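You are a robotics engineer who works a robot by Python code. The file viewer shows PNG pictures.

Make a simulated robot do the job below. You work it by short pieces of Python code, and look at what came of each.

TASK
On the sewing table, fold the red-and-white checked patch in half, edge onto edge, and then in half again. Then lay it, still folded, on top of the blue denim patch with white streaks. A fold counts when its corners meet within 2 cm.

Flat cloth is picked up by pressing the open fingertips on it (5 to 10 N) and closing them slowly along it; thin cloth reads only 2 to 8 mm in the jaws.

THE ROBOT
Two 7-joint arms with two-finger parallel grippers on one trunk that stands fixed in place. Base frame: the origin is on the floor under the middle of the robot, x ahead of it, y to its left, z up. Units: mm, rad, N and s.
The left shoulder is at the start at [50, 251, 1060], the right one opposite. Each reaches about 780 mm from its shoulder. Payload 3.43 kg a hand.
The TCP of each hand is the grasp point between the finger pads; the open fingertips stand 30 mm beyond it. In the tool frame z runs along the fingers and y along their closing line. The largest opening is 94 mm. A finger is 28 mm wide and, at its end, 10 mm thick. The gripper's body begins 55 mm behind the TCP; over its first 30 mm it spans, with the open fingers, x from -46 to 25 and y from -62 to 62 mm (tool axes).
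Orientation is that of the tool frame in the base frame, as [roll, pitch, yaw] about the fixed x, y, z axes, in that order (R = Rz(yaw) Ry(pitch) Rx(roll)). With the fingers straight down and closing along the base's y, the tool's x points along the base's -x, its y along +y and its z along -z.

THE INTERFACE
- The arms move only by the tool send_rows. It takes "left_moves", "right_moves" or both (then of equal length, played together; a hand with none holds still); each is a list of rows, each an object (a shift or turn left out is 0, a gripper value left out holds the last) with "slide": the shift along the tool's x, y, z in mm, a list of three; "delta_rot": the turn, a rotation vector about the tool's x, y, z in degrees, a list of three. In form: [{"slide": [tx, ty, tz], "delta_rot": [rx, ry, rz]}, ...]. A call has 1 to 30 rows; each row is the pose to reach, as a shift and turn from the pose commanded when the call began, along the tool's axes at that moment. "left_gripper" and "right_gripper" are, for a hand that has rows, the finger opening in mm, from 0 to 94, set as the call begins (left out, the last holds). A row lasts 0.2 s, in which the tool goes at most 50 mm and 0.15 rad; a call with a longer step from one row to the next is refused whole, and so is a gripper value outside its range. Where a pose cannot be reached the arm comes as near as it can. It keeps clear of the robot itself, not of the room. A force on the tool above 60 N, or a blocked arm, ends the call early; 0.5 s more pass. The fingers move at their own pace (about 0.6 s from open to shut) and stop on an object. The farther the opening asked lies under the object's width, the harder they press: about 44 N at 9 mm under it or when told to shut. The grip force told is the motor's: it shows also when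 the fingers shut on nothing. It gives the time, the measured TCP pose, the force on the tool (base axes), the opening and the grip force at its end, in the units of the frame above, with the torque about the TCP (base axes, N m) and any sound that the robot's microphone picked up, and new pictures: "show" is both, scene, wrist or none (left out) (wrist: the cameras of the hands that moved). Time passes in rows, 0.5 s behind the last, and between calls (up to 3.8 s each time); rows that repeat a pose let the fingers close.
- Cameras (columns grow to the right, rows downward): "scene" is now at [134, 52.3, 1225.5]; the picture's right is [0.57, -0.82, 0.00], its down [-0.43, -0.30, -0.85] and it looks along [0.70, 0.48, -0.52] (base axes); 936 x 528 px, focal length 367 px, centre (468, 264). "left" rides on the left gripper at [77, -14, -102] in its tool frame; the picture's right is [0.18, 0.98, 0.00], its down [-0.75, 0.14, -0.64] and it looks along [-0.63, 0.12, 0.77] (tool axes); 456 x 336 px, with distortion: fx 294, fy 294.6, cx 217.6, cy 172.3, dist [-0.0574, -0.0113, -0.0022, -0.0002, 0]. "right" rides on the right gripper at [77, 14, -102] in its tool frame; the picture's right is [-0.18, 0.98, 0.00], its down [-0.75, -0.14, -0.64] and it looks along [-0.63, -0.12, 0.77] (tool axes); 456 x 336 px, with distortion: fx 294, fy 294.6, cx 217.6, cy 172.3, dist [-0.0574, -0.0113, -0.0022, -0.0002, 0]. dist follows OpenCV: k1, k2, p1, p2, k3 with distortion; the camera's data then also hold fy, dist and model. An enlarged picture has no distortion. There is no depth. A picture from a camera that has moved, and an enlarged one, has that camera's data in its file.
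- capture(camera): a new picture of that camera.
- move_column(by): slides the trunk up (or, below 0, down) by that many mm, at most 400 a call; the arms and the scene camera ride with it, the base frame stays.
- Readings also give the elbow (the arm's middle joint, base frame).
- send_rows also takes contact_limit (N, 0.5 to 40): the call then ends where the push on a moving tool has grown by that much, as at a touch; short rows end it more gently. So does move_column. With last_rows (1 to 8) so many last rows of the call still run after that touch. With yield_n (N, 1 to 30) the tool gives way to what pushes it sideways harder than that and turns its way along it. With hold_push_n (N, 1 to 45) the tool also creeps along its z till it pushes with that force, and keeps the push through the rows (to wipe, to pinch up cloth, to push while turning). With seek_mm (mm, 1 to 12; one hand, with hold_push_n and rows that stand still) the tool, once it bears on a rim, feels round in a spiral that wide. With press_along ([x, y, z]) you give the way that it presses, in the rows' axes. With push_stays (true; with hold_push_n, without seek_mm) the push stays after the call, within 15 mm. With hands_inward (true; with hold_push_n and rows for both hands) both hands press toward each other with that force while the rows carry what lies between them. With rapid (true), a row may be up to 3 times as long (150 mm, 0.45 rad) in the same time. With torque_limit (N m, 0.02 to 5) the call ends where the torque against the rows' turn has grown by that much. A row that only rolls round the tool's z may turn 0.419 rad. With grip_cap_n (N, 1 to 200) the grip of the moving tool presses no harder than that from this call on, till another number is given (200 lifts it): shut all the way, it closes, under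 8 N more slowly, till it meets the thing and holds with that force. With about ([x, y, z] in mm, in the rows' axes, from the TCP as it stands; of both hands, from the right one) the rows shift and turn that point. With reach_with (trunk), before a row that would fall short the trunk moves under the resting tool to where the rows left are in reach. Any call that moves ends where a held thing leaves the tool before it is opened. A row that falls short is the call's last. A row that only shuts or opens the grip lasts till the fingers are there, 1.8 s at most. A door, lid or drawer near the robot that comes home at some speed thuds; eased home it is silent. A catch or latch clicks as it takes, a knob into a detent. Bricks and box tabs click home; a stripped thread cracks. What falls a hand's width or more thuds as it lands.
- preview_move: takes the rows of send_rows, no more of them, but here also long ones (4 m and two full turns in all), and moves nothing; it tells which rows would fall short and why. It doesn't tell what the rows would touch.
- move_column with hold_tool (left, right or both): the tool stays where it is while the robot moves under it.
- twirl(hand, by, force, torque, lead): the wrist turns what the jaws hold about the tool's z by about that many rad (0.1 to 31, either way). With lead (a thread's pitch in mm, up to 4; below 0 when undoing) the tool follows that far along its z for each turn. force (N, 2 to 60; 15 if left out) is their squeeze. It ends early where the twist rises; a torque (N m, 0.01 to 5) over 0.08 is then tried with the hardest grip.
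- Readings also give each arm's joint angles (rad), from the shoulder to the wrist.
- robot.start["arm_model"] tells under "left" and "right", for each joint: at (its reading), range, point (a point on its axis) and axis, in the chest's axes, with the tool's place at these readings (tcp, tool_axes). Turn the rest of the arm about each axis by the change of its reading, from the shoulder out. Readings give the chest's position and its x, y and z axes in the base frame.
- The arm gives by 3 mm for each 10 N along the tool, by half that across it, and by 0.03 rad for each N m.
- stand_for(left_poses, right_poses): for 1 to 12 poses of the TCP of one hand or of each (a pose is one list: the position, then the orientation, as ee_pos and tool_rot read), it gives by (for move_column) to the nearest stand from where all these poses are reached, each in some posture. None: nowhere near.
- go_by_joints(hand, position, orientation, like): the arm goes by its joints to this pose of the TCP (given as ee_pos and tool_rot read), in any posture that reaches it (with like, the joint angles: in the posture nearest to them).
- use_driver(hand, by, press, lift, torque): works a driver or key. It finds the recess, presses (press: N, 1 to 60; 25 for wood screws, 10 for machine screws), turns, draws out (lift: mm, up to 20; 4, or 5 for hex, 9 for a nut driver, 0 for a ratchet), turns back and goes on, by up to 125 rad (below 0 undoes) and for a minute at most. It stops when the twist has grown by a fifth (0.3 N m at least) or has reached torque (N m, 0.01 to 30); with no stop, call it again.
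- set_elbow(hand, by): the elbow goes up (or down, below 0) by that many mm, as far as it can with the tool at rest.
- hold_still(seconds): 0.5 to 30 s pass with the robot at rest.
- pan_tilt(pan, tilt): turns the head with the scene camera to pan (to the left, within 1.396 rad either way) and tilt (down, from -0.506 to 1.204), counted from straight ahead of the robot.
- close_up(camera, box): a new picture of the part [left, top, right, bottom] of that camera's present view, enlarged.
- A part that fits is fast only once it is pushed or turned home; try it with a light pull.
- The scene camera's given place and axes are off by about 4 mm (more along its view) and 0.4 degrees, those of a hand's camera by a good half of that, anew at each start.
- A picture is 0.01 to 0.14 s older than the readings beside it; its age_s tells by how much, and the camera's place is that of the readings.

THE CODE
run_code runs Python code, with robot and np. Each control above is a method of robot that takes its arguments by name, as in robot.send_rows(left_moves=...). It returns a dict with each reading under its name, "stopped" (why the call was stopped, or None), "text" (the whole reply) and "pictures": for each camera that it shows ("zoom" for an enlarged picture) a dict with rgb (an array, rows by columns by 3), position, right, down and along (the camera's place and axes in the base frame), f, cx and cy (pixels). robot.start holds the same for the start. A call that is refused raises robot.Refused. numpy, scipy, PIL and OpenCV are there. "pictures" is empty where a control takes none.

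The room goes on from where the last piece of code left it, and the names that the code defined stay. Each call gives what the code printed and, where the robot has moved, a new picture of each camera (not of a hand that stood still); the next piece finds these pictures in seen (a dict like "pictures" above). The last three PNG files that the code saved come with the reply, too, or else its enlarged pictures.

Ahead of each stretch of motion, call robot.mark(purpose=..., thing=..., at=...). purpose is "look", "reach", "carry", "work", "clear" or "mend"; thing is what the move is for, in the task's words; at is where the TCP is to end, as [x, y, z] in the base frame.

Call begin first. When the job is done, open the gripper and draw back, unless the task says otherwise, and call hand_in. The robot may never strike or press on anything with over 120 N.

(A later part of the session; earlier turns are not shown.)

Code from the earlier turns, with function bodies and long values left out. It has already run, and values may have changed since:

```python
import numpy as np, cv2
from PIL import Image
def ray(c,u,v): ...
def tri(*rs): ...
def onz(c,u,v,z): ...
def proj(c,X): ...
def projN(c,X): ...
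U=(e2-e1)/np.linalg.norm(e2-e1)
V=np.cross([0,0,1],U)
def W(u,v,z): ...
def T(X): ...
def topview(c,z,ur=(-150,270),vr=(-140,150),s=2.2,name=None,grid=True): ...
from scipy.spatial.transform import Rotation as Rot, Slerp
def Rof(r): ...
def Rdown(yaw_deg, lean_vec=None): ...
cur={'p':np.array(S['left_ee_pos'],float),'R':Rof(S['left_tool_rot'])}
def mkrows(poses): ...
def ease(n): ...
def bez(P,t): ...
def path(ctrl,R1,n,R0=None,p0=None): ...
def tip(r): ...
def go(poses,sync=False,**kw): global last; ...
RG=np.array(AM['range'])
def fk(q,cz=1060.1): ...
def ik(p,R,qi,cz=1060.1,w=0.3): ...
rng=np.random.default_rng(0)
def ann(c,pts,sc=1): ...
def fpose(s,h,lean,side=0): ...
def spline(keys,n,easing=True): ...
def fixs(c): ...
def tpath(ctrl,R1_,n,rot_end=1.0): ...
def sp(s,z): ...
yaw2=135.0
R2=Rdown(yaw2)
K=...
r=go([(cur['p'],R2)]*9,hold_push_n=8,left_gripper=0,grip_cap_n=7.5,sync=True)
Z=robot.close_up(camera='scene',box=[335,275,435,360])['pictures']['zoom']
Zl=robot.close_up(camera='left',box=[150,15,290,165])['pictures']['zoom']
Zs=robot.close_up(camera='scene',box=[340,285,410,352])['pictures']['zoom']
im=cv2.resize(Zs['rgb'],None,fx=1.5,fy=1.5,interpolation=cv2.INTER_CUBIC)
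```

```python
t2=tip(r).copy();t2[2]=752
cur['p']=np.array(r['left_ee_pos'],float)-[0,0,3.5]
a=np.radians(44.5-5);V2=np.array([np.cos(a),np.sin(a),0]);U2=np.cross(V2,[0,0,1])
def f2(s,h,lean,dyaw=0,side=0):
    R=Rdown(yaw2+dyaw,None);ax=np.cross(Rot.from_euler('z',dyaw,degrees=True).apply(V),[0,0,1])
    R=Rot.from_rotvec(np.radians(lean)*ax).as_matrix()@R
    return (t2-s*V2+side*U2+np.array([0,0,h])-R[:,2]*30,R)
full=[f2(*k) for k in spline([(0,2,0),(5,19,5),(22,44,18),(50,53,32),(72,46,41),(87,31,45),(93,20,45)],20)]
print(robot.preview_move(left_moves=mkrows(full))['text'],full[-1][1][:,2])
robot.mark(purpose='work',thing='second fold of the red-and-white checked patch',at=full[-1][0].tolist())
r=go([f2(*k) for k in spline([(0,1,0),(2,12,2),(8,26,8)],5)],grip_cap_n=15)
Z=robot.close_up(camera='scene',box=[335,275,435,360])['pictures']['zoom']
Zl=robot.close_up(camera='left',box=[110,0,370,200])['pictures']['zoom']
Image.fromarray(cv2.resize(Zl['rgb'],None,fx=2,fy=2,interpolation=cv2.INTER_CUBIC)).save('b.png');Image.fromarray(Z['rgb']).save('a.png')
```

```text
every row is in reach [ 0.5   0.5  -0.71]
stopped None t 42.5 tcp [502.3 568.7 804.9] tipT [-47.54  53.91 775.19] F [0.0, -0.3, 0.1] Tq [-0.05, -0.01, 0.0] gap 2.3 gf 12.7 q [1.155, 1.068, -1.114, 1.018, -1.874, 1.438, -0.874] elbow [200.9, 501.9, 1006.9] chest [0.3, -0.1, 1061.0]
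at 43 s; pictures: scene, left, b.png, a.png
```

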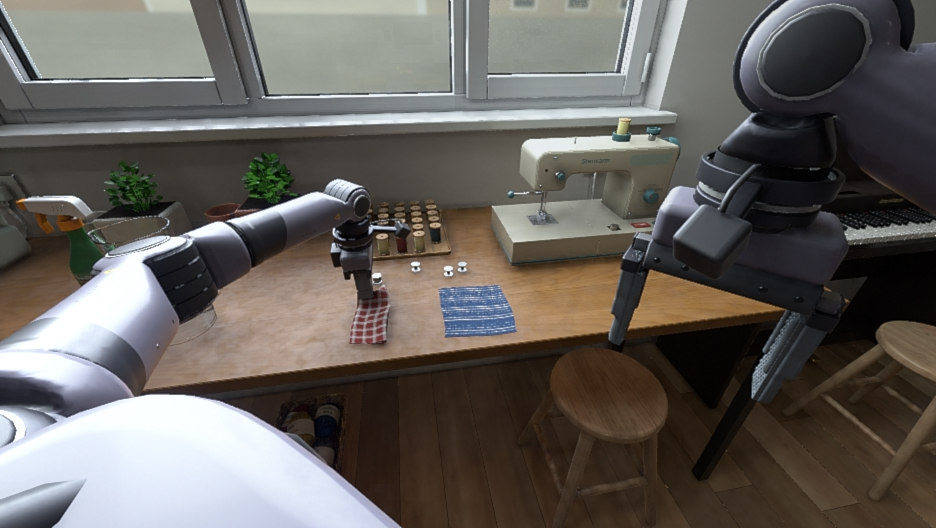

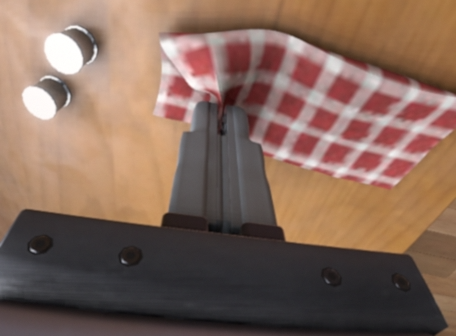

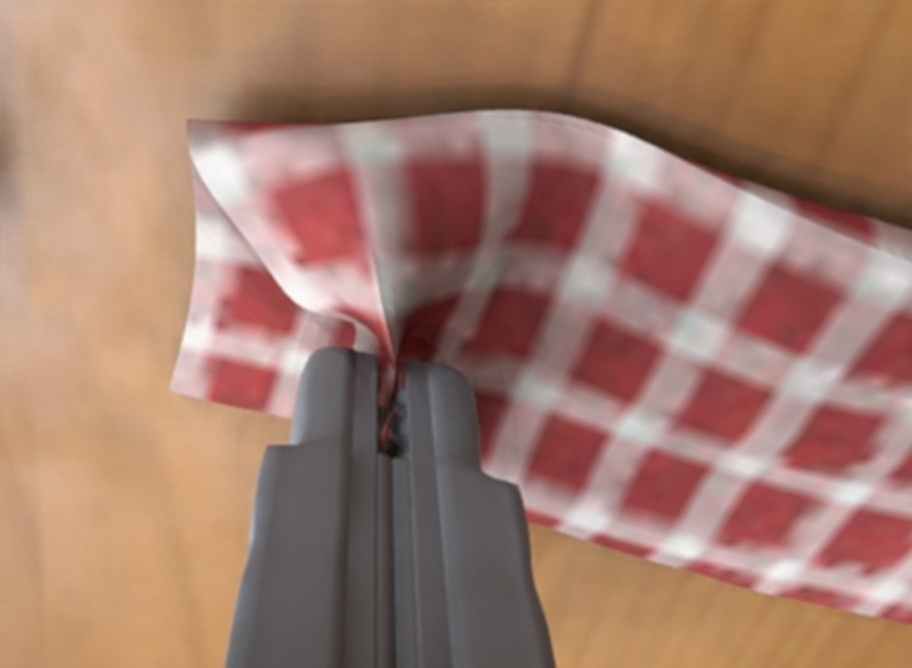

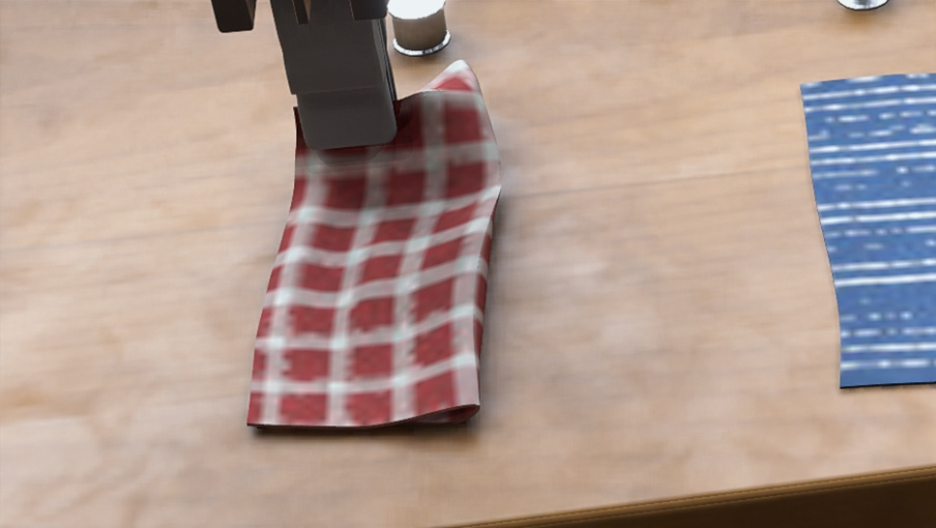

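```python
cur['p']=np.array(r['left_ee_pos'],float)
robot.mark(purpose='mend',thing='top layer of the red-and-white checked patch',at=f2(0,2,0)[0].tolist())
r=go([f2(*k) for k in [(6,19,6),(4,14,4),(2,10,2),(1,7,0),(1,4,0),(1,1.5,0),(1,-1,0),(1,-3.5,0)]],contact_limit=2)
r=go([(cur['p'],cur['R'])]*3,left_gripper=36)
Z=robot.close_up(camera='scene',box=[335,275,435,360])['pictures']['zoom']
Zl=robot.close_up(camera='left',box=[110,0,370,200])['pictures']['zoom']
Image.fromarray(cv2.resize(Zl['rgb'],None,fx=2,fy=2,interpolation=cv2.INTER_CUBIC)).save('b.png');Image.fromarray(Z['rgb']).save('a.png')
topview(fixs(Z),752,ur=(-120,80),vr=(-130,110),s=3,name='t2.png');
```

```text
stopped stopped in row 8 (left hand): the force on the tool changed by as much as was asked; the commanded pose now lies on the row's line, as far along as the tool got t 44.8 tcp [511.1 573.9 782.6] tipT [-44.99  59.83 752.6 ] F [0.2, -0.1, 0.9] Tq [-0.02, 0.03, -0.01] gap 2.3 gf 13.1 q [1.218, 0.888, -1.121, 0.628, -1.841, 1.492, -1.087] elbow [243.0, 473.6, 999.3] chest [0.2, -0.2, 1061.0]
stopped None t 45.9 tcp [511.1 573.9 782.8] tipT [-44.99  59.83 752.8 ] F [-0.1, -0.1, 1.5] Tq [0.03, -0.03, 0.04] gap 35.5 gf 0.1 q [1.218, 0.888, -1.121, 0.63, -1.841, 1.492, -1.086] elbow [243.0, 473.6, 999.3] chest [0.3, -0.1, 1061.1]
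at 46 s; pictures: scene, left, b.png, a.png, t2.png
```

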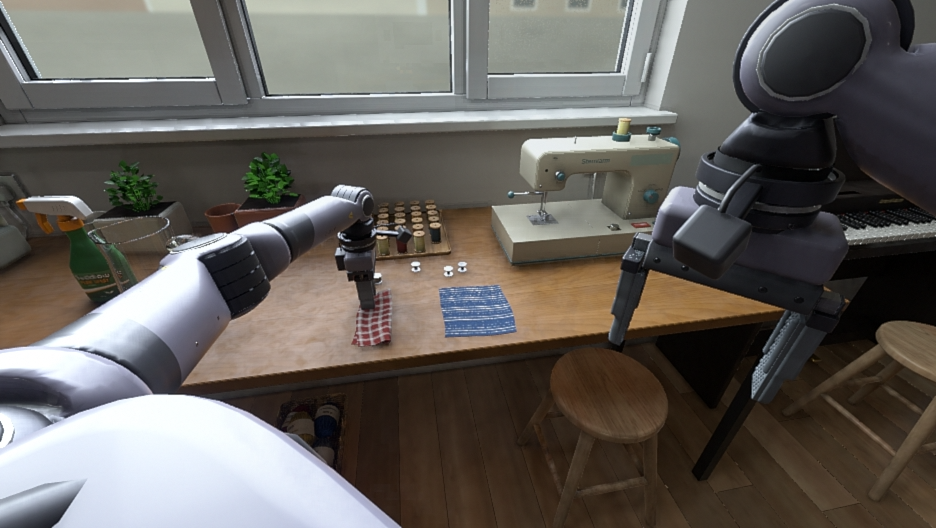

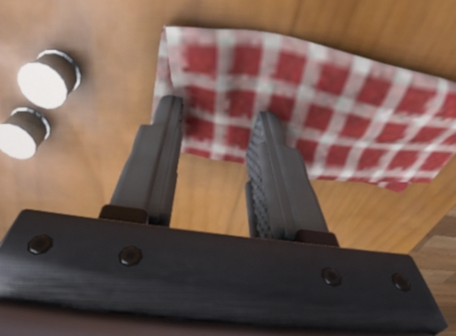

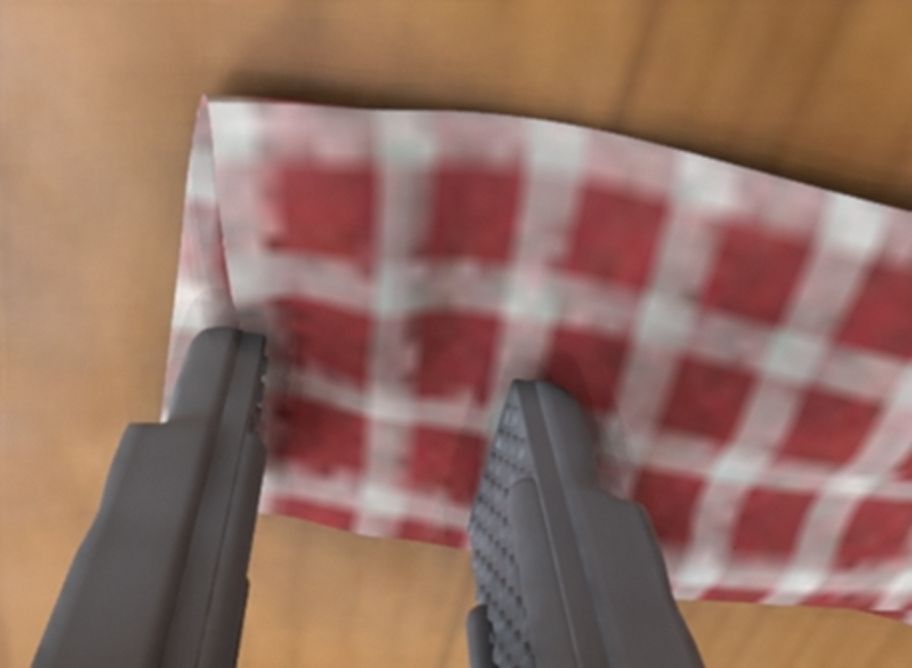

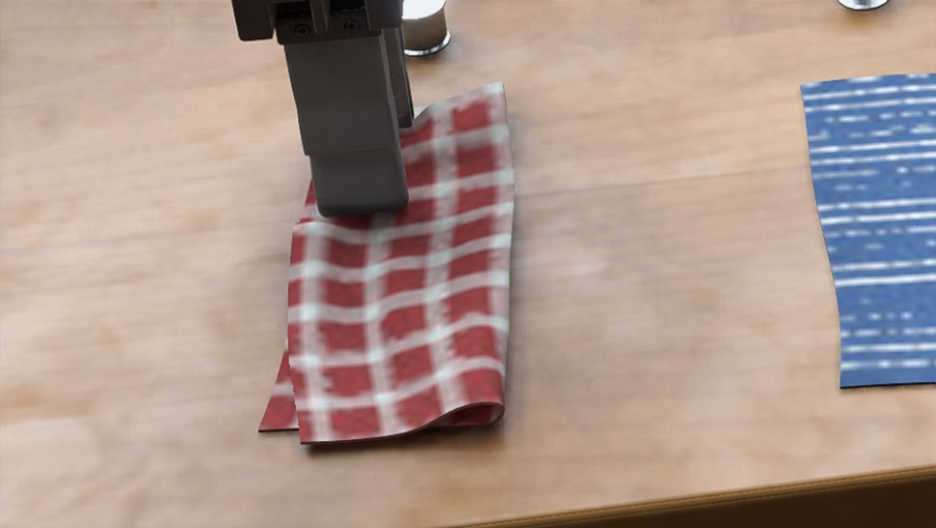

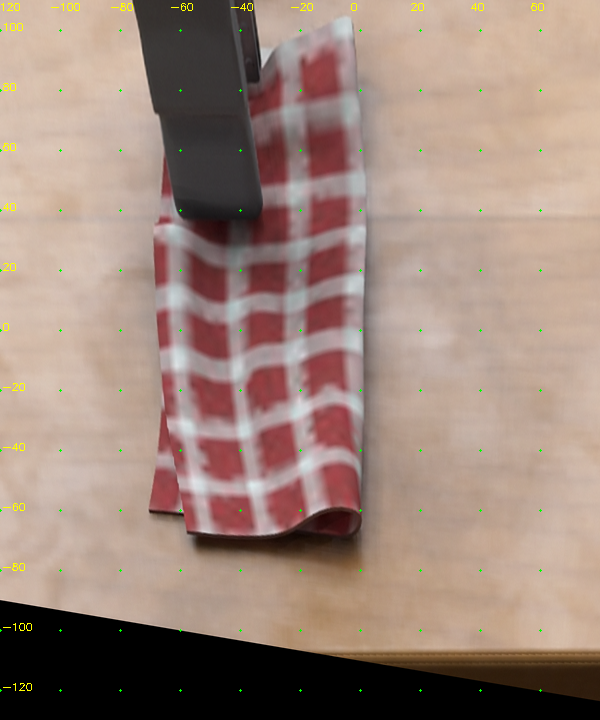

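```python
cur['p']=np.array(r['left_ee_pos'],float)-[0,0,0.5]
robot.mark(purpose='reach',thing='near half of the folded red-and-white checked patch',at=W(-40,-12,783).tolist())
r=go(path([W(-45,59,815),W(-42,10,822),W(-40,-12,806)],R2,9))
Z=robot.close_up(camera='scene',box=[335,275,435,360])['pictures']['zoom']
Lc=robot.capture(camera='left')['pictures']['left']
topview(Lc,753,ur=(-120,80),vr=(-130,110),s=3,name='t1.png');Image.fromarray(Z['rgb']).save('a.png')
topview(fixs(Z),752,ur=(-120,80),vr=(-130,110),s=3,name='t2.png');
```

```text
stopped None t 48.0 tcp [464.1 522.1 807.1] tipT [-41.07 -10.16 777.1 ] F [-1.1, -0.2, -1.0] Tq [0.01, -0.01, 0.0] gap 35.5 gf 0.2 q [1.098, 1.155, -1.096, 1.248, -1.759, 1.552, -0.738] elbow [178.0, 515.5, 1008.8] chest [0.3, -0.1, 1061.1]
at 48 s; pictures: scene, left, t1.png, a.png, t2.png
```

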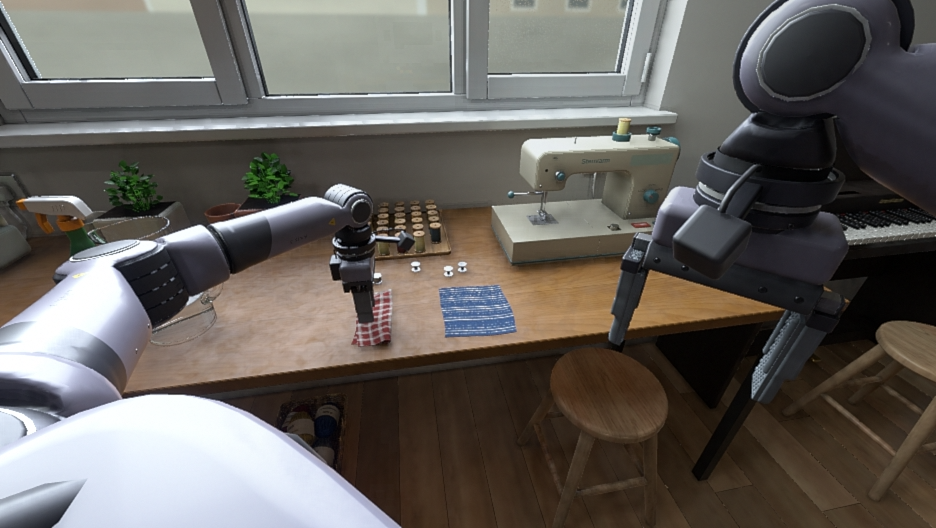

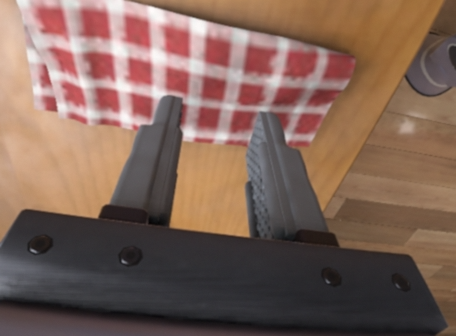

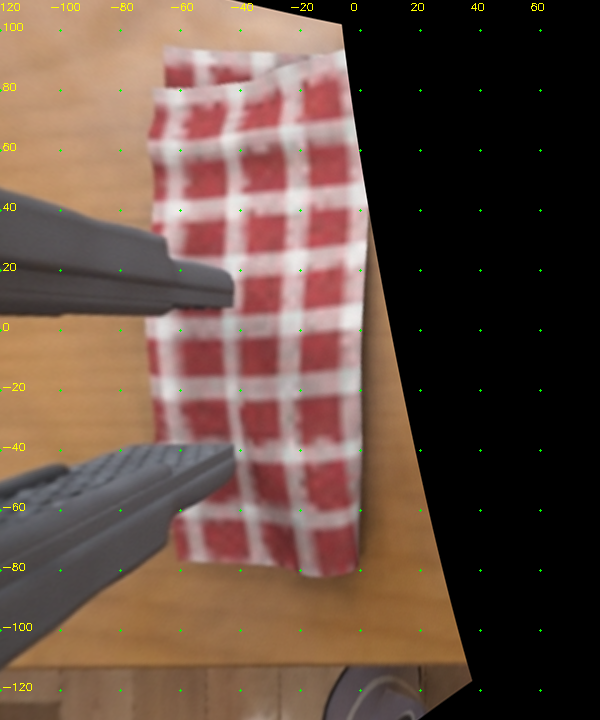

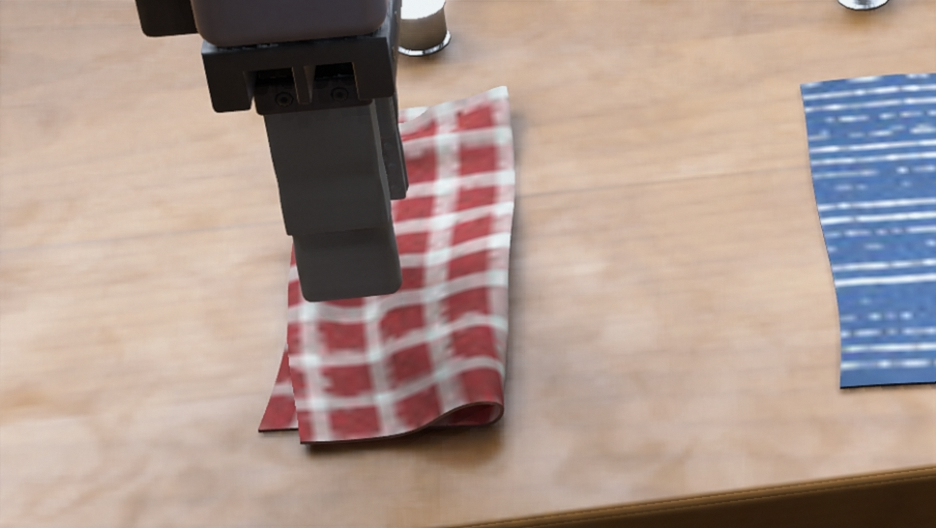

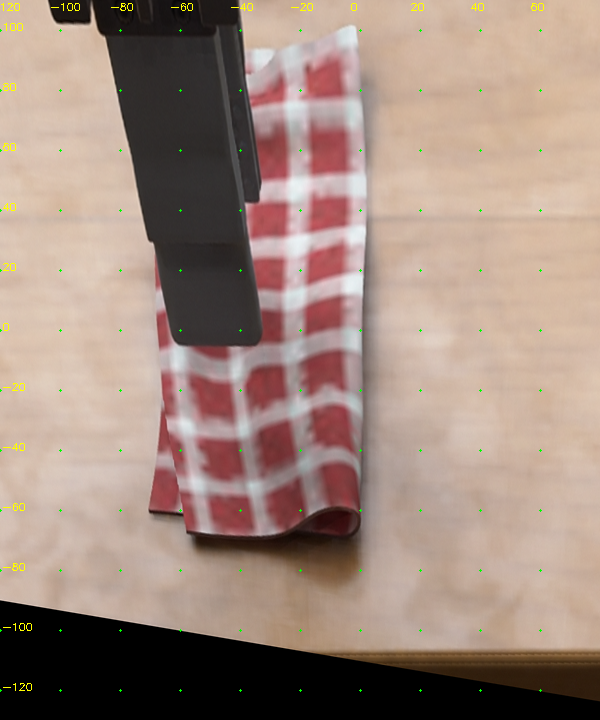

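```python
cur['p']=np.array(r['left_ee_pos'],float)
robot.mark(purpose='mend',thing='skewed top layer of the red-and-white checked patch',at=W(-24,-17,785.7).tolist())
r=go(path([W(-22,-17,806),W(-12,-20,802),W(-12,-20,785.8)],R2,7))
Z=robot.close_up(camera='scene',box=[335,275,435,360])['pictures']['zoom'];Image.fromarray(Z['rgb']).save('a0.png')
dz=785.6-r['left_ee_pos'][2];p=cur['p'].copy()
r=go([(p+t*(-10*U+3*V)+[0,0,dz*min(1,2*t)],R2) for t in ease(5)],contact_limit=3)
Z=robot.close_up(camera='scene',box=[335,275,435,360])['pictures']['zoom']
Lc=robot.capture(camera='left')['pictures']['left']
topview(Lc,753,ur=(-120,80),vr=(-130,110),s=3,name='t1.png');Image.fromarray(Z['rgb']).save('a.png')
```

```text
stopped None t 49.7 tcp [476.8 492.9 785.5] tipT [-11.33 -21.61 755.5 ] F [-0.5, 0.3, 0.1] Tq [-0.03, -0.01, -0.01] gap 35.5 gf 0.1 q [1.077, 1.087, -1.112, 1.248, -1.787, 1.52, -0.674] elbow [189.1, 504.0, 994.1] chest [0.3, -0.1, 1061.1]
stopped None t 51.0 tcp [471.5 503.3 786. ] tipT [-22.44 -18.11 756.  ] F [-0.1, -0.6, 0.2] Tq [0.01, 0.0, -0.04] gap 35.5 gf 0.1 q [1.068, 1.11, -1.108, 1.248, -1.777, 1.513, -0.696] elbow [186.2, 511.2, 997.6] chest [0.3, -0.1, 1061.1]
at 51 s; pictures: scene, left, a0.png, t1.png, a.png
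```

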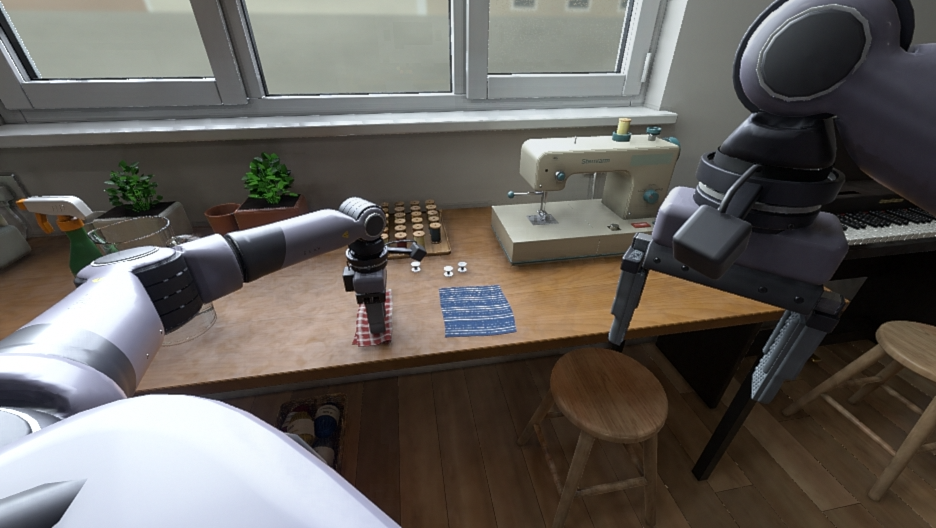

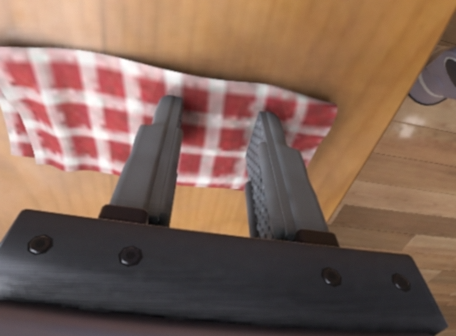

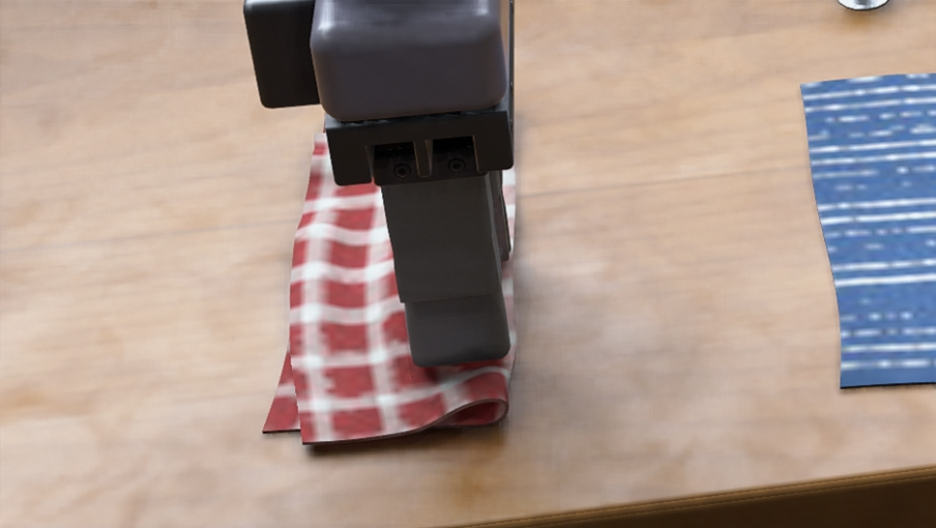

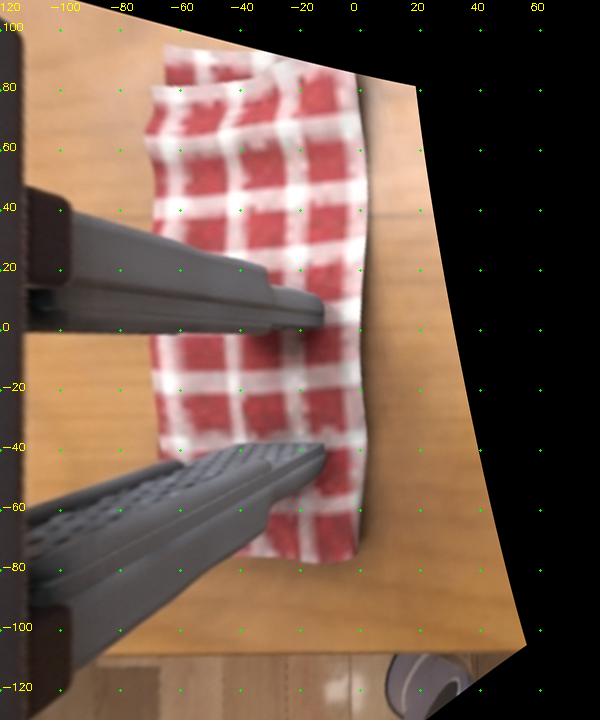

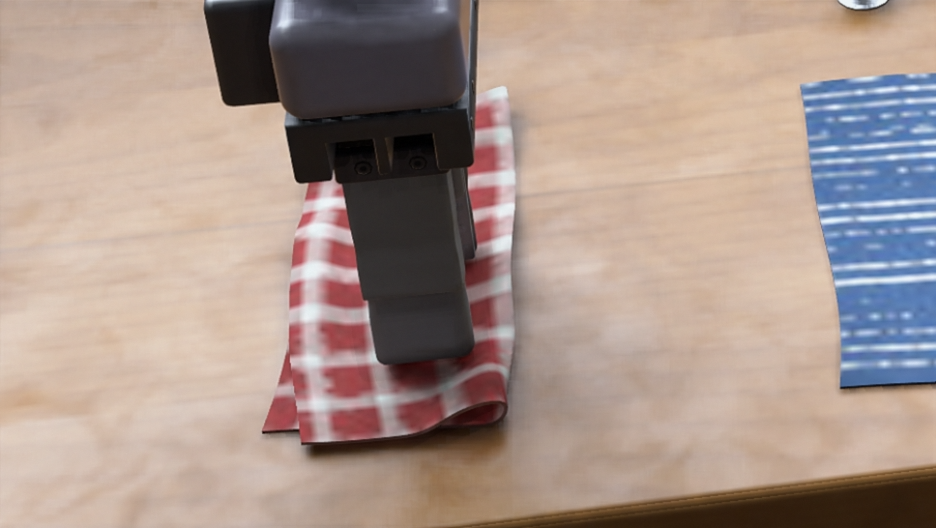

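```python
cur['p']=np.array(r['left_ee_pos'],float)
p=cur['p'].copy()
robot.mark(purpose='work',thing='folded red-and-white checked patch, slid to the table edge for the second fold',at=(p-58*V-[0,0,3]).tolist())
r=go([(p-[0,0,2*i],R2) for i in range(1,6)],contact_limit=2)
p=cur['p'].copy()
r=go([(p,R2)]+[(p-58*t*V,R2) for t in ease(12)],hold_push_n=3,sync=True)
Z=robot.close_up(camera='scene',box=[325,290,425,375])['pictures']['zoom']
Lc=robot.capture(camera='left')['pictures']['left']
topview(Lc,753,ur=(-120,80),vr=(-160,80),s=3,name='t1.png');Image.fromarray(Z['rgb']).save('a.png')
topview(fixs(Z),752,ur=(-120,80),vr=(-160,80),s=3,name='t2.png');
```

```text
stopped stopped in row 4 (left hand): the force on the tool changed by as much as was asked; the commanded pose now lies on the row's line, as far along as the tool got t 52.3 tcp [471.5 503.  783.4] tipT [-22.23 -18.32 753.4 ] F [0.0, 0.1, 1.1] Tq [-0.01, 0.03, 0.01] gap 35.5 gf 0.1 q [1.063, 1.107, -1.11, 1.243, -1.778, 1.504, -0.696] elbow [184.1, 508.6, 999.4] chest [0.2, -0.2, 1061.0]
stopped None t 55.2 tcp [429.9 462.  781.7] tipT [-22.11 -76.63 751.7 ] F [1.0, 0.7, 4.6] Tq [0.01, -0.05, 0.01] gap 35.5 gf 0.2 q [0.983, 1.23, -1.11, 1.559, -1.758, 1.473, -0.485] elbow [151.6, 525.0, 1005.2] chest [0.2, -0.3, 1061.1]
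at 55 s; pictures: scene, left, t1.png, a.png, t2.png
```

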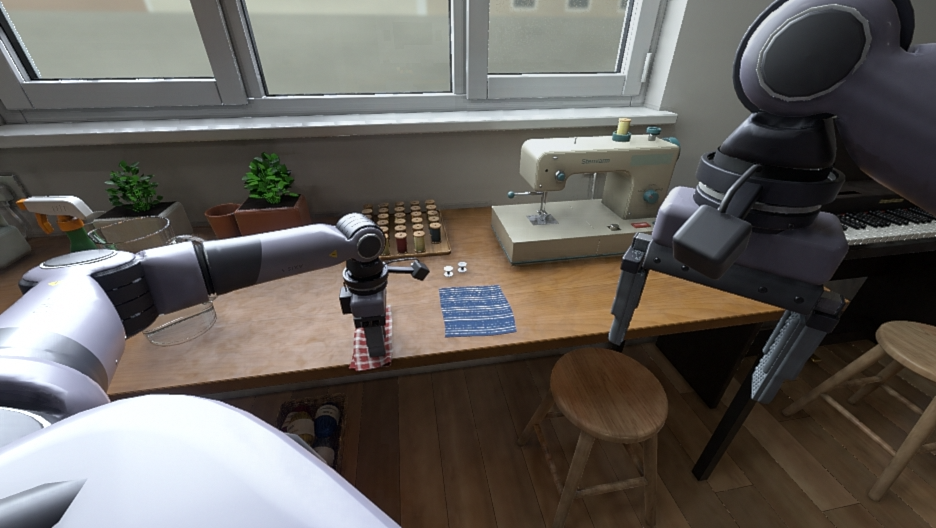

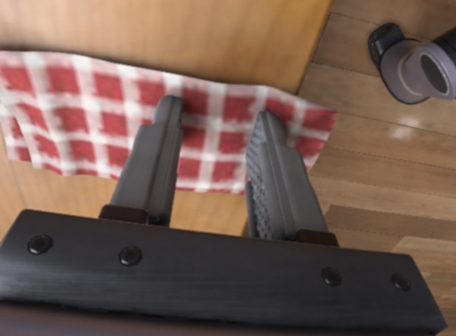

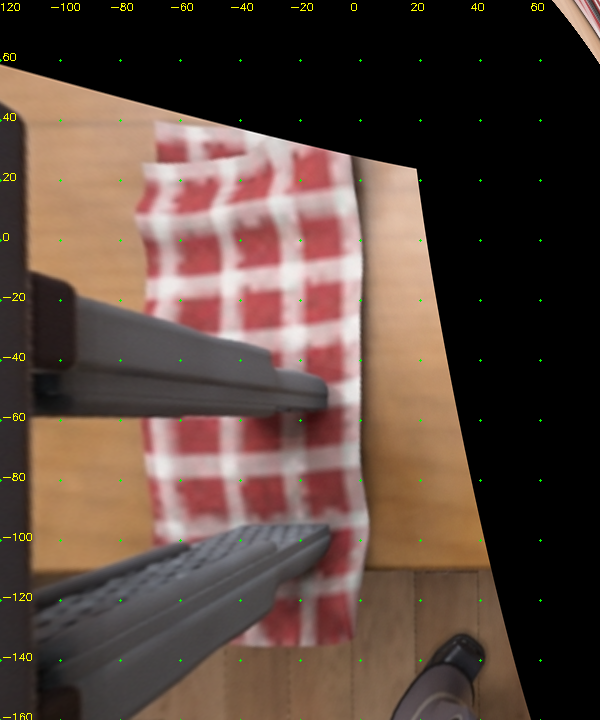

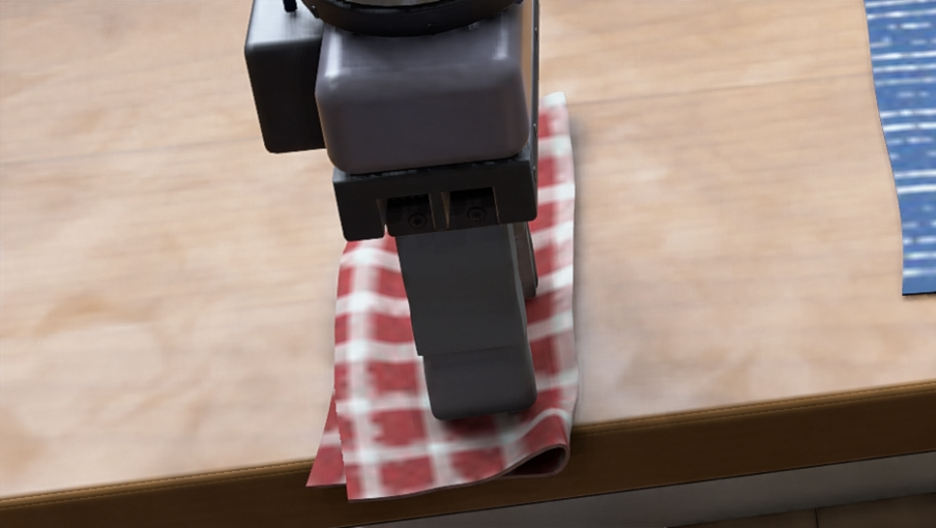

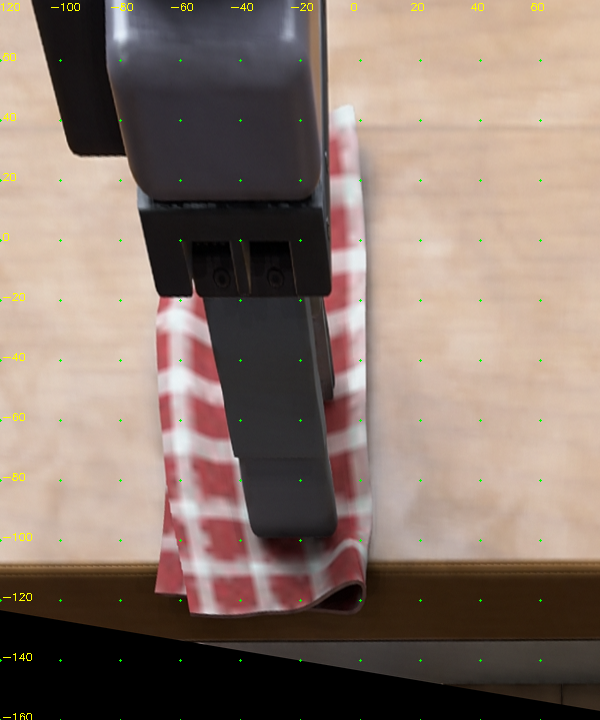

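```python
def hp(u,v,z,lean,dyaw=0,roll=0):
    # fingertip point (table frame); lean 90 = level, pointing into the table; dyaw about the vertical; roll about the tool's z
    R=Rot.from_euler('z',dyaw,degrees=True).as_matrix()@Rot.from_rotvec(np.radians(lean)*U).as_matrix()@Rdown(44.47+90)@Rot.from_euler('z',roll,degrees=True).as_matrix()
    return (W(u,v,z)-R[:,2]*30,R)
keys=[(-22,-83,752,0,0),(-25,-90,775,8,0),(-35,-125,785,40,-3),(-45,-150,768,75,-6),(-48,-145,756,90,-7)]
poses=[hp(*k) for k in spline(keys,18)]
fold=[hp(*k) for k in spline([(-48,-145,756,90,-7),(-45,-111,754,90,-7),(-45,-95,800,70,-7),(-45,-50,820,40,-7),(-45,0,800,5,-7),(-45,15,770,-15,-7)],12)]
print(robot.preview_move(left_moves=mkrows(poses+fold))['text'])
q=np.array(r['left_joint angles'])
for p,R in (poses+fold)[::2]+fold[-1:]:
    q,e=ik(p,R,q);a,b,pts=fk(q);print(q,round(e,1),'elbow',pts[3],'wrist',pts[5])
```

```text
left hand would fall short: row 11, 12, 13, 14, 15, 16, 17, 18, 19, 20, 21, 22, 23, 24 (row 11: joint 5 at its end (1 is at the shoulder); short by 12.0 mm and 0.122 rad; another posture of the arm reaches the last pose; with reach_with the robot looks for a place from which the rows are in reach)
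[ 0.98  1.25 -1.11  1.6  -1.76  1.47 -0.48] 0.0 elbow [ 146.56  527.59 1005.58] wrist [424.53 456.96 973.24]
[ 0.98  1.28 -1.1   1.66 -1.78  1.47 -0.44] 0.0 elbow [ 140.86  530.4  1010.27] wrist [416.86 450.63 982.54]
[ 0.98  1.33 -1.1   1.79 -1.86  1.44 -0.35] 0.0 elbow [ 127.75  535.68 1018.54] wrist [396.44 433.44 992.85]
[ 0.93  1.42 -1.13  2.03 -2.09  1.38 -0.15] 0.0 elbow [ 105.8   542.14 1029.16] wrist [351.62 396.52 988.24]
[ 0.83  1.47 -1.22  2.29 -2.54  1.38  0.15] 0.0 elbow [  89.56  545.21 1033.19] wrist [288.9  349.79 959.82]
[ 1.86  1.24 -2.55  2.38 -2.84  1.54  0.63] 19.7 elbow [ 156.76  528.79 1074.82] wrist [254.78 305.55 920.34]
[ 1.59  0.83 -2.55  2.28 -2.84  1.97  1.06] 50.1 elbow [ 257.91  463.84 1046.75] wrist [241.07 248.69 855.1 ]
[ 1.5   0.76 -2.55  2.14 -2.84  1.99  1.14] 70.4 elbow [ 272.35  446.62 1028.59] wrist [254.38 247.92 820.02]
[ 1.45  0.71 -2.55  2.04 -2.84  1.99  1.18] 83.4 elbow [ 278.36  437.08 1016.26] wrist [264.31 250.34 796.64]
[ 1.44  0.7  -2.55  2.01 -2.84  1.99  1.19] 83.8 elbow [ 279.53  434.97 1013.57] wrist [268.84 252.21 790.43]
[ 1.43  0.69 -2.55  1.92 -2.84  1.99  1.19] 79.6 elbow [ 281.52  431.61 1010.34] wrist [286.46 260.83 777.72]
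[ 1.9   1.17 -2.55  2.27 -2.84  1.59  0.62] 51.0 elbow [ 173.87  520.86 1084.58] wrist [287.35 313.28 919.23]
[ 2.13  1.5  -2.35  2.01 -2.23  1.16 -0.22] 0.0 elbow [  86.71  546.73 1066.61] wrist [ 342.25  429.21 1001.85]
[ 1.86  1.17 -2.14  1.28 -1.41  1.27 -0.86] 0.0 elbow [ 178.34  518.54 1086.83] wrist [ 458.63  524.82 1018.22]
[ 1.56  0.87 -2.    0.59 -1.13  1.54 -1.25] 0.0 elbow [ 256.15  465.76 1050.44] wrist [517.35 571.73 988.41]
[ 1.51  0.78 -1.99  0.41 -1.1   1.6  -1.33] 0.0 elbow [ 272.38  447.85 1037.76] wrist [524.37 577.28 982.5 ]
at 55 s; pictures: scene
```

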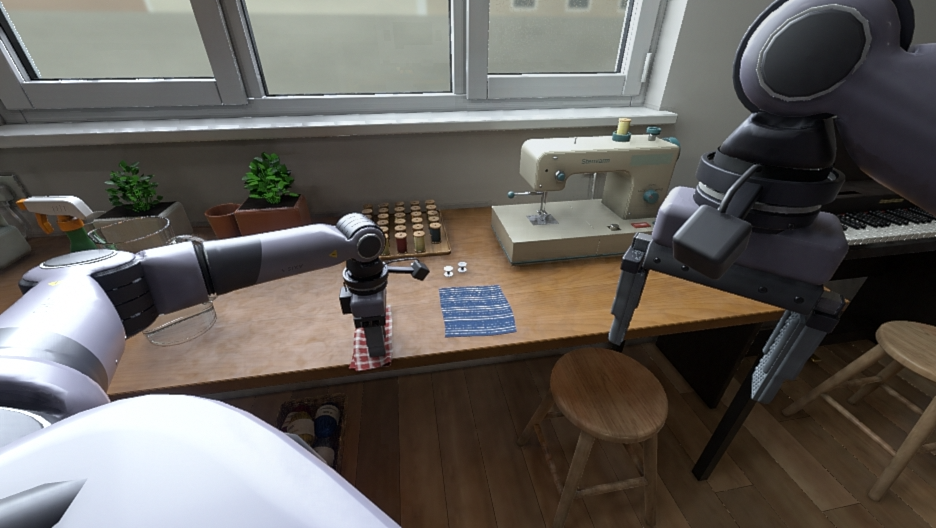

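```python
qn=np.array(r['left_joint angles'])
pu,Ru=hp(-22,-85,830,0);qs,e=ik(pu,Ru,qn);print('start',qs)
for roll in (180,0):
    pl,Rl=hp(-48,-165,775,88,-7,roll)
    sols=[]
    for i in range(50):
        qi=rng.uniform(RG[:,0],RG[:,1]);q,e=ik(pl,Rl,qi)
        if e<1: sols.append(q)
    sols.sort(key=lambda q:np.abs(q-qs).sum())
    print('roll',roll)
    for q in sols[:14]: print(q,fk(q)[2][3],round(np.abs(q-qs).sum(),2))
```

```text
start [ 1.11  1.28 -1.04  1.65 -1.69  1.67 -0.46]
roll 180
[ 0.09  1.15 -1.19  2.18 -0.94 -1.79  0.47] [ 69.55 514.7  922.41] 6.98
[ 0.16  1.16 -1.27  2.18 -0.92 -1.82  0.48] [ 76.77 515.79 925.79] 7.04
[ 0.33  1.17 -1.47  2.18 -0.87 -1.87  0.53] [ 94.92 517.4  934.14] 7.2
[ 0.35  1.17 -1.49  2.18 -0.87 -1.88  0.54] [ 97.05 517.48 935.11] 7.22
[ 0.49  1.17 -1.65  2.18 -0.83 -1.92  0.58] [111.44 517.48 941.58] 7.37
[-0.48  0.86 -0.47  2.18 -1.16 -1.42  0.25] [-27.77 470.13 873.22] 7.46
[ 0.61  1.17 -1.78  2.18 -0.79 -1.95  0.61] [123.15 516.75 946.75] 7.49
[ 0.61  1.17 -1.79  2.18 -0.79 -1.96  0.61] [124.   516.67 947.12] 7.5
[ 0.64  1.16 -1.82  2.18 -0.78 -1.96  0.62] [126.62 516.41 948.26] 7.53
[-0.54 -0.38  0.37  2.18 -1.65 -0.14 -0.03] [-77.66 146.72 811.1 ] 7.54
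[-0.6  -0.19  0.24  2.18 -1.53 -0.35 -0.05] [-100.7   200.3   807.33] 7.59
[-0.6   0.61 -0.24  2.18 -1.26 -1.17  0.15] [-74.   417.91 846.03] 7.6
[-0.61  0.58 -0.21  2.18 -1.28 -1.13  0.14] [-79.24 409.34 842.63] 7.61
[-0.61  0.57 -0.21  2.18 -1.28 -1.13  0.14] [-80.23 407.63 841.97] 7.61
roll 0
[-0.2   1.07 -0.85  2.18  2.11  1.66  0.38] [ 31.39 504.5  904.18] 6.9
[ 0.25  1.17 -1.38  2.18  2.25  1.85  0.51] [ 86.87 516.97 930.63] 6.93
[ 0.45  1.17 -1.6   2.18  2.3   1.91  0.56] [106.78 517.67 939.67] 7.12
[ 0.71  1.16 -1.89  2.18  2.38  1.98  0.64] [133.7 515.6 951.5] 7.41
[-0.03  1.12 -1.05  2.18 -0.97 -1.74 -2.71] [ 54.95 511.76 915.62] 8.22
[ 0.25  1.17 -1.37  2.18 -0.9  -1.85 -2.63] [ 86.3  516.9  930.33] 8.32
[-0.6   0.64 -0.26  2.18  1.89  1.19  0.16] [-70.28 423.74 848.56] 8.35
[ 0.38  1.17 -1.52  2.18 -0.86 -1.89 -2.6 ] [ 99.95 517.62 936.56] 8.38
[ 0.61  1.17 -1.78  2.18 -0.79 -1.95 -2.53] [123.15 516.81 946.87] 8.48
[ 0.72  1.15 -1.91  2.18 -0.76 -1.99 -2.5 ] [135.   515.4  952.03] 8.55
[-0.24  1.05 -0.8   2.18 -1.04 -1.64 -2.78] [ 25.79 502.28 901.36] 8.62
[-0.25  1.05 -0.79  2.18 -1.05 -1.63 -2.78] [ 23.92 501.5  900.41] 8.64
[-0.6   0.63 -0.25  2.18 -1.26 -1.18 -2.98] [-72.01 421.14 847.43] 9.49
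[-0.6   0.63 -0.25  2.18 -1.26 -1.18 -2.98] [-72.01 421.13 847.43] 9.49
at 55 s; pictures: none, as the robot has not moved
```

```python
for lean in (46,50,54,58):
    keys=[(-22,-83,752,0,0),(-25,-88,775,6,0),(-38,-120,786,30,-4),(-48,-140,772,lean-4,-7),(-50,-136,758,lean,-7)]
    poses=[hp(*k) for k in spline(keys,14)]
    fold=[hp(*k) for k in spline([(-50,-136,758,lean,-7),(-45,-111,754,lean,-7),(-45,-95,800,40,-7),(-45,-50,820,20,-7),(-45,0,800,0,-7),(-45,15,770,-15,-7)],12)]
    print(lean,robot.preview_move(left_moves=mkrows(poses+fold))['text'])
```

```text
46 left hand would fall short: row 13, 14, 15, 16, 17 (row 13: joint 5 at its end (1 is at the shoulder); short by 7.0 mm and 0.035 rad; another posture of the arm reaches the last pose; with reach_with the robot looks for a place from which the rows are in reach)
50 left hand would fall short: row 11, 12, 13, 14, 15, 16, 17 (row 11: joint 5 at its end (1 is at the shoulder); short by 5.0 mm and 0.035 rad; another posture of the arm reaches the last pose; with reach_with the robot looks for a place from which the rows are in reach)
54 left hand would fall short: row 11, 12, 13, 14, 15, 16, 17 (row 11: joint 5 at its end (1 is at the shoulder); short by 11.0 mm and 0.087 rad; another posture of the arm reaches the last pose; with reach_with the robot looks for a place from which the rows are in reach)
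58 left hand would fall short: row 10, 11, 12, 13, 14, 15, 16, 17, 18 (row 10: joint 5 at its end (1 is at the shoulder); short by 8.0 mm and 0.087 rad; another posture of the arm reaches the last pose; with reach_with the robot looks for a place from which the rows are in reach)
at 55 s; pictures: scene
```

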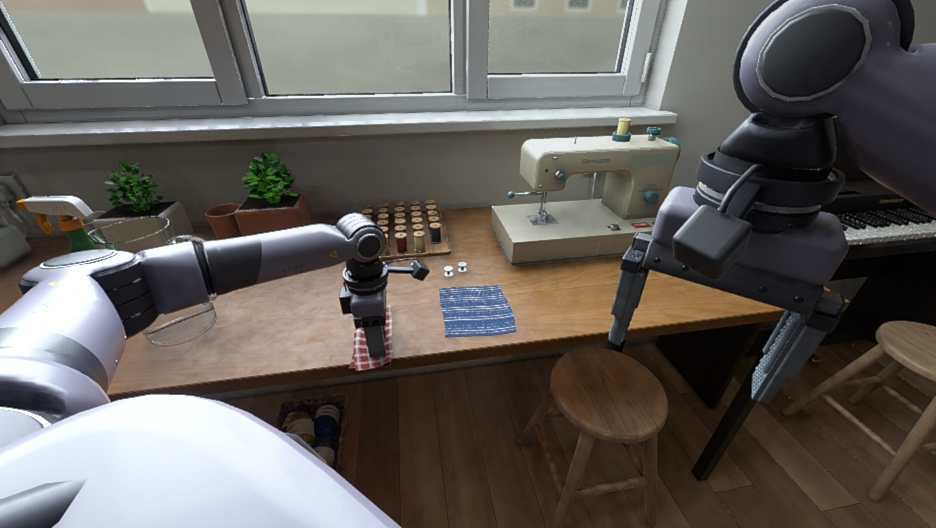

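```python
for cz in (1061,1000,950,900,850,800):
    for lean in (50,60,70,80):
        p,R=hp(-50,-136,758,lean,-7)
        best=None
        for j3 in (-1.1,-1.5,-1.9,-2.3):
            qi=np.array([1.0+(-j3-1.1),1.45,j3,2.1,-2.4,1.4,0.1])
            q,e=ik(p,R,qi,cz)
            m=np.min(np.minimum(q-RG[:,0],RG[:,1]-q))
            if e<1 and (best is None or m>best[0]): best=(m,q)
        if best: print(cz,lean,round(best[0],2),best[1],fk(best[1],cz)[2][3],fk(best[1],cz)[2][5])
        else: print(cz,lean,None)
```

```text
1061 50 None
1061 60 None
1061 70 None
1061 80 None
1000 50 0.02 [-0.38  1.73 -0.18  2.48 -2.84  1.35  0.42] [  84.07  545.3  1032.88] [234.14 337.97 899.46]
1000 60 None
1000 70 None
1000 80 None
950 50 None
950 60 None
950 70 None
950 80 None
900 50 None
900 60 None
900 70 None
900 80 None
850 50 None
850 60 None
850 70 None
850 80 None
800 50 0.03 [ 2.49  1.6  -1.99  2.48 -2.08  1.8  -0.22] [ 62.17 548.85 803.21] [234.12 337.94 899.41]
800 60 None
800 70 None
800 80 None
at 55 s; pictures: none, as the robot has not moved
```

```python
def best_ik(p,R,seeds,cz=1061,sign=None):
    best=None
    for qi in seeds:
        q,e=ik(p,R,np.array(qi,float),cz)
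        m=np.min(np.minimum(q-RG[:,0],RG[:,1]-q))
        if e<1 and (sign is None or np.sign(q[5])==sign) and (best is None or m>best[0]): best=(m,q)
    return best
sA=[[a,1.4,b,2.1,-2.3,1.3,0.1] for a,b in ((0.3,-0.5),(0.8,-1.1),(1.3,-1.6),(1.8,-2.1),(2.2,-2.4))]
sB=[[a,c,b,2.2,-0.3,-1.3,0.2] for a,c,b in ((-0.5,0.8,-0.3),(-0.2,1.2,-0.6),(0.3,1.3,-1.1),(0.8,1.4,-1.6))]
print('same wrist posture')
for dy in (-7,-20,-30,-45):
    for lean in (40,50,60,70):
        b=best_ik(*hp(-50,-130,758,lean,dy),sA,sign=1)
        print(dy,lean,None if b is None else (round(b[0],2),b[1],fk(b[1])[2][3]))
print('other')
for cz in (1061,1130):
  for lean in (50,60,70,80,90):
    b=best_ik(*hp(-50,-136,758,lean,-7,180),sB,cz,sign=-1)
    print(cz,lean,None if b is None else (round(b[0],2),b[1],fk(b[1],cz)[2][3]))
```

```text
same wrist posture
-7 40 (np.float64(0.13), array([ 1.65,  1.52, -2.24,  2.31, -2.74,  1.23,  0.25]), array([  80.62,  547.34, 1050.35]))
-7 50 None
-7 60 None
-7 70 None
-20 40 (np.float64(0.1), array([ 1.66,  1.67, -2.24,  2.31, -2.77,  1.01, -0.03]), array([  37.95,  548.61, 1046.72]))
-20 50 None
-20 60 None
-20 70 None
-30 40 (np.float64(0.15), array([ 1.64,  1.76, -2.2 ,  2.29, -2.71,  0.82, -0.28]), array([  11.33,  546.32, 1045.61]))
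-30 50 None
-30 60 None
-30 70 None
-45 40 (np.float64(0.3), array([ 1.55,  1.83, -2.09,  2.21, -2.46,  0.56, -0.74]), array([ -10.16,  542.98, 1051.47]))
-45 50 (np.float64(0.03), array([ 1.79,  1.94, -2.39,  2.22, -2.83,  0.43, -0.56]), array([ -40.57,  533.09, 1025.42]))
-45 60 None
-45 70 None
other
1061 50 (np.float64(0.15), array([ 0.83,  1.49, -1.55,  2.36,  0.08, -1.36,  0.39]), array([  83.2 ,  545.69, 1030.9 ]))
1061 60 (np.float64(0.17), array([ 0.74,  1.42, -1.6 ,  2.34, -0.19, -1.49,  0.51]), array([  93.39,  541.84, 1012.29]))
1061 70 (np.float64(0.24), array([ 0.66,  1.33, -1.64,  2.27, -0.43, -1.63,  0.58]), array([103.1 , 535.4 , 989.37]))
1061 80 (np.float64(0.34), array([ 0.15,  1.22, -1.17,  2.17, -0.73, -1.65,  0.51]), array([ 74.85, 524.35, 944.68]))
1061 90 (np.float64(0.47), array([-0.42,  0.86, -0.47,  2.04, -1.16, -1.37,  0.35]), array([-15.32, 471.1 , 870.55]))
1130 50 (np.float64(0.34), array([ 0.71,  1.35, -1.6 ,  2.17, -0.07, -1.32,  0.52]), array([ 104.87,  536.45, 1064.09]))
1130 60 (np.float64(0.39), array([ 0.62,  1.27, -1.63,  2.13, -0.31, -1.46,  0.63]), array([ 111.23,  529.1 , 1042.01]))
1130 70 (np.float64(0.47), array([ 0.14,  1.16, -1.17,  2.04, -0.61, -1.5 ,  0.55]), array([ 75.9 , 515.89, 995.7 ]))
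1130 80 (np.float64(0.59), array([-0.38,  0.8 , -0.5 ,  1.92, -1.05, -1.26,  0.37]), array([-13.82, 458.67, 925.58]))
1130 90 (np.float64(0.66), array([-0.31,  0.77, -0.61,  1.77, -1.26, -1.35,  0.52]), array([ -2.82, 449.72, 913.9 ]))
at 55 s; pictures: none, as the robot has not moved
```

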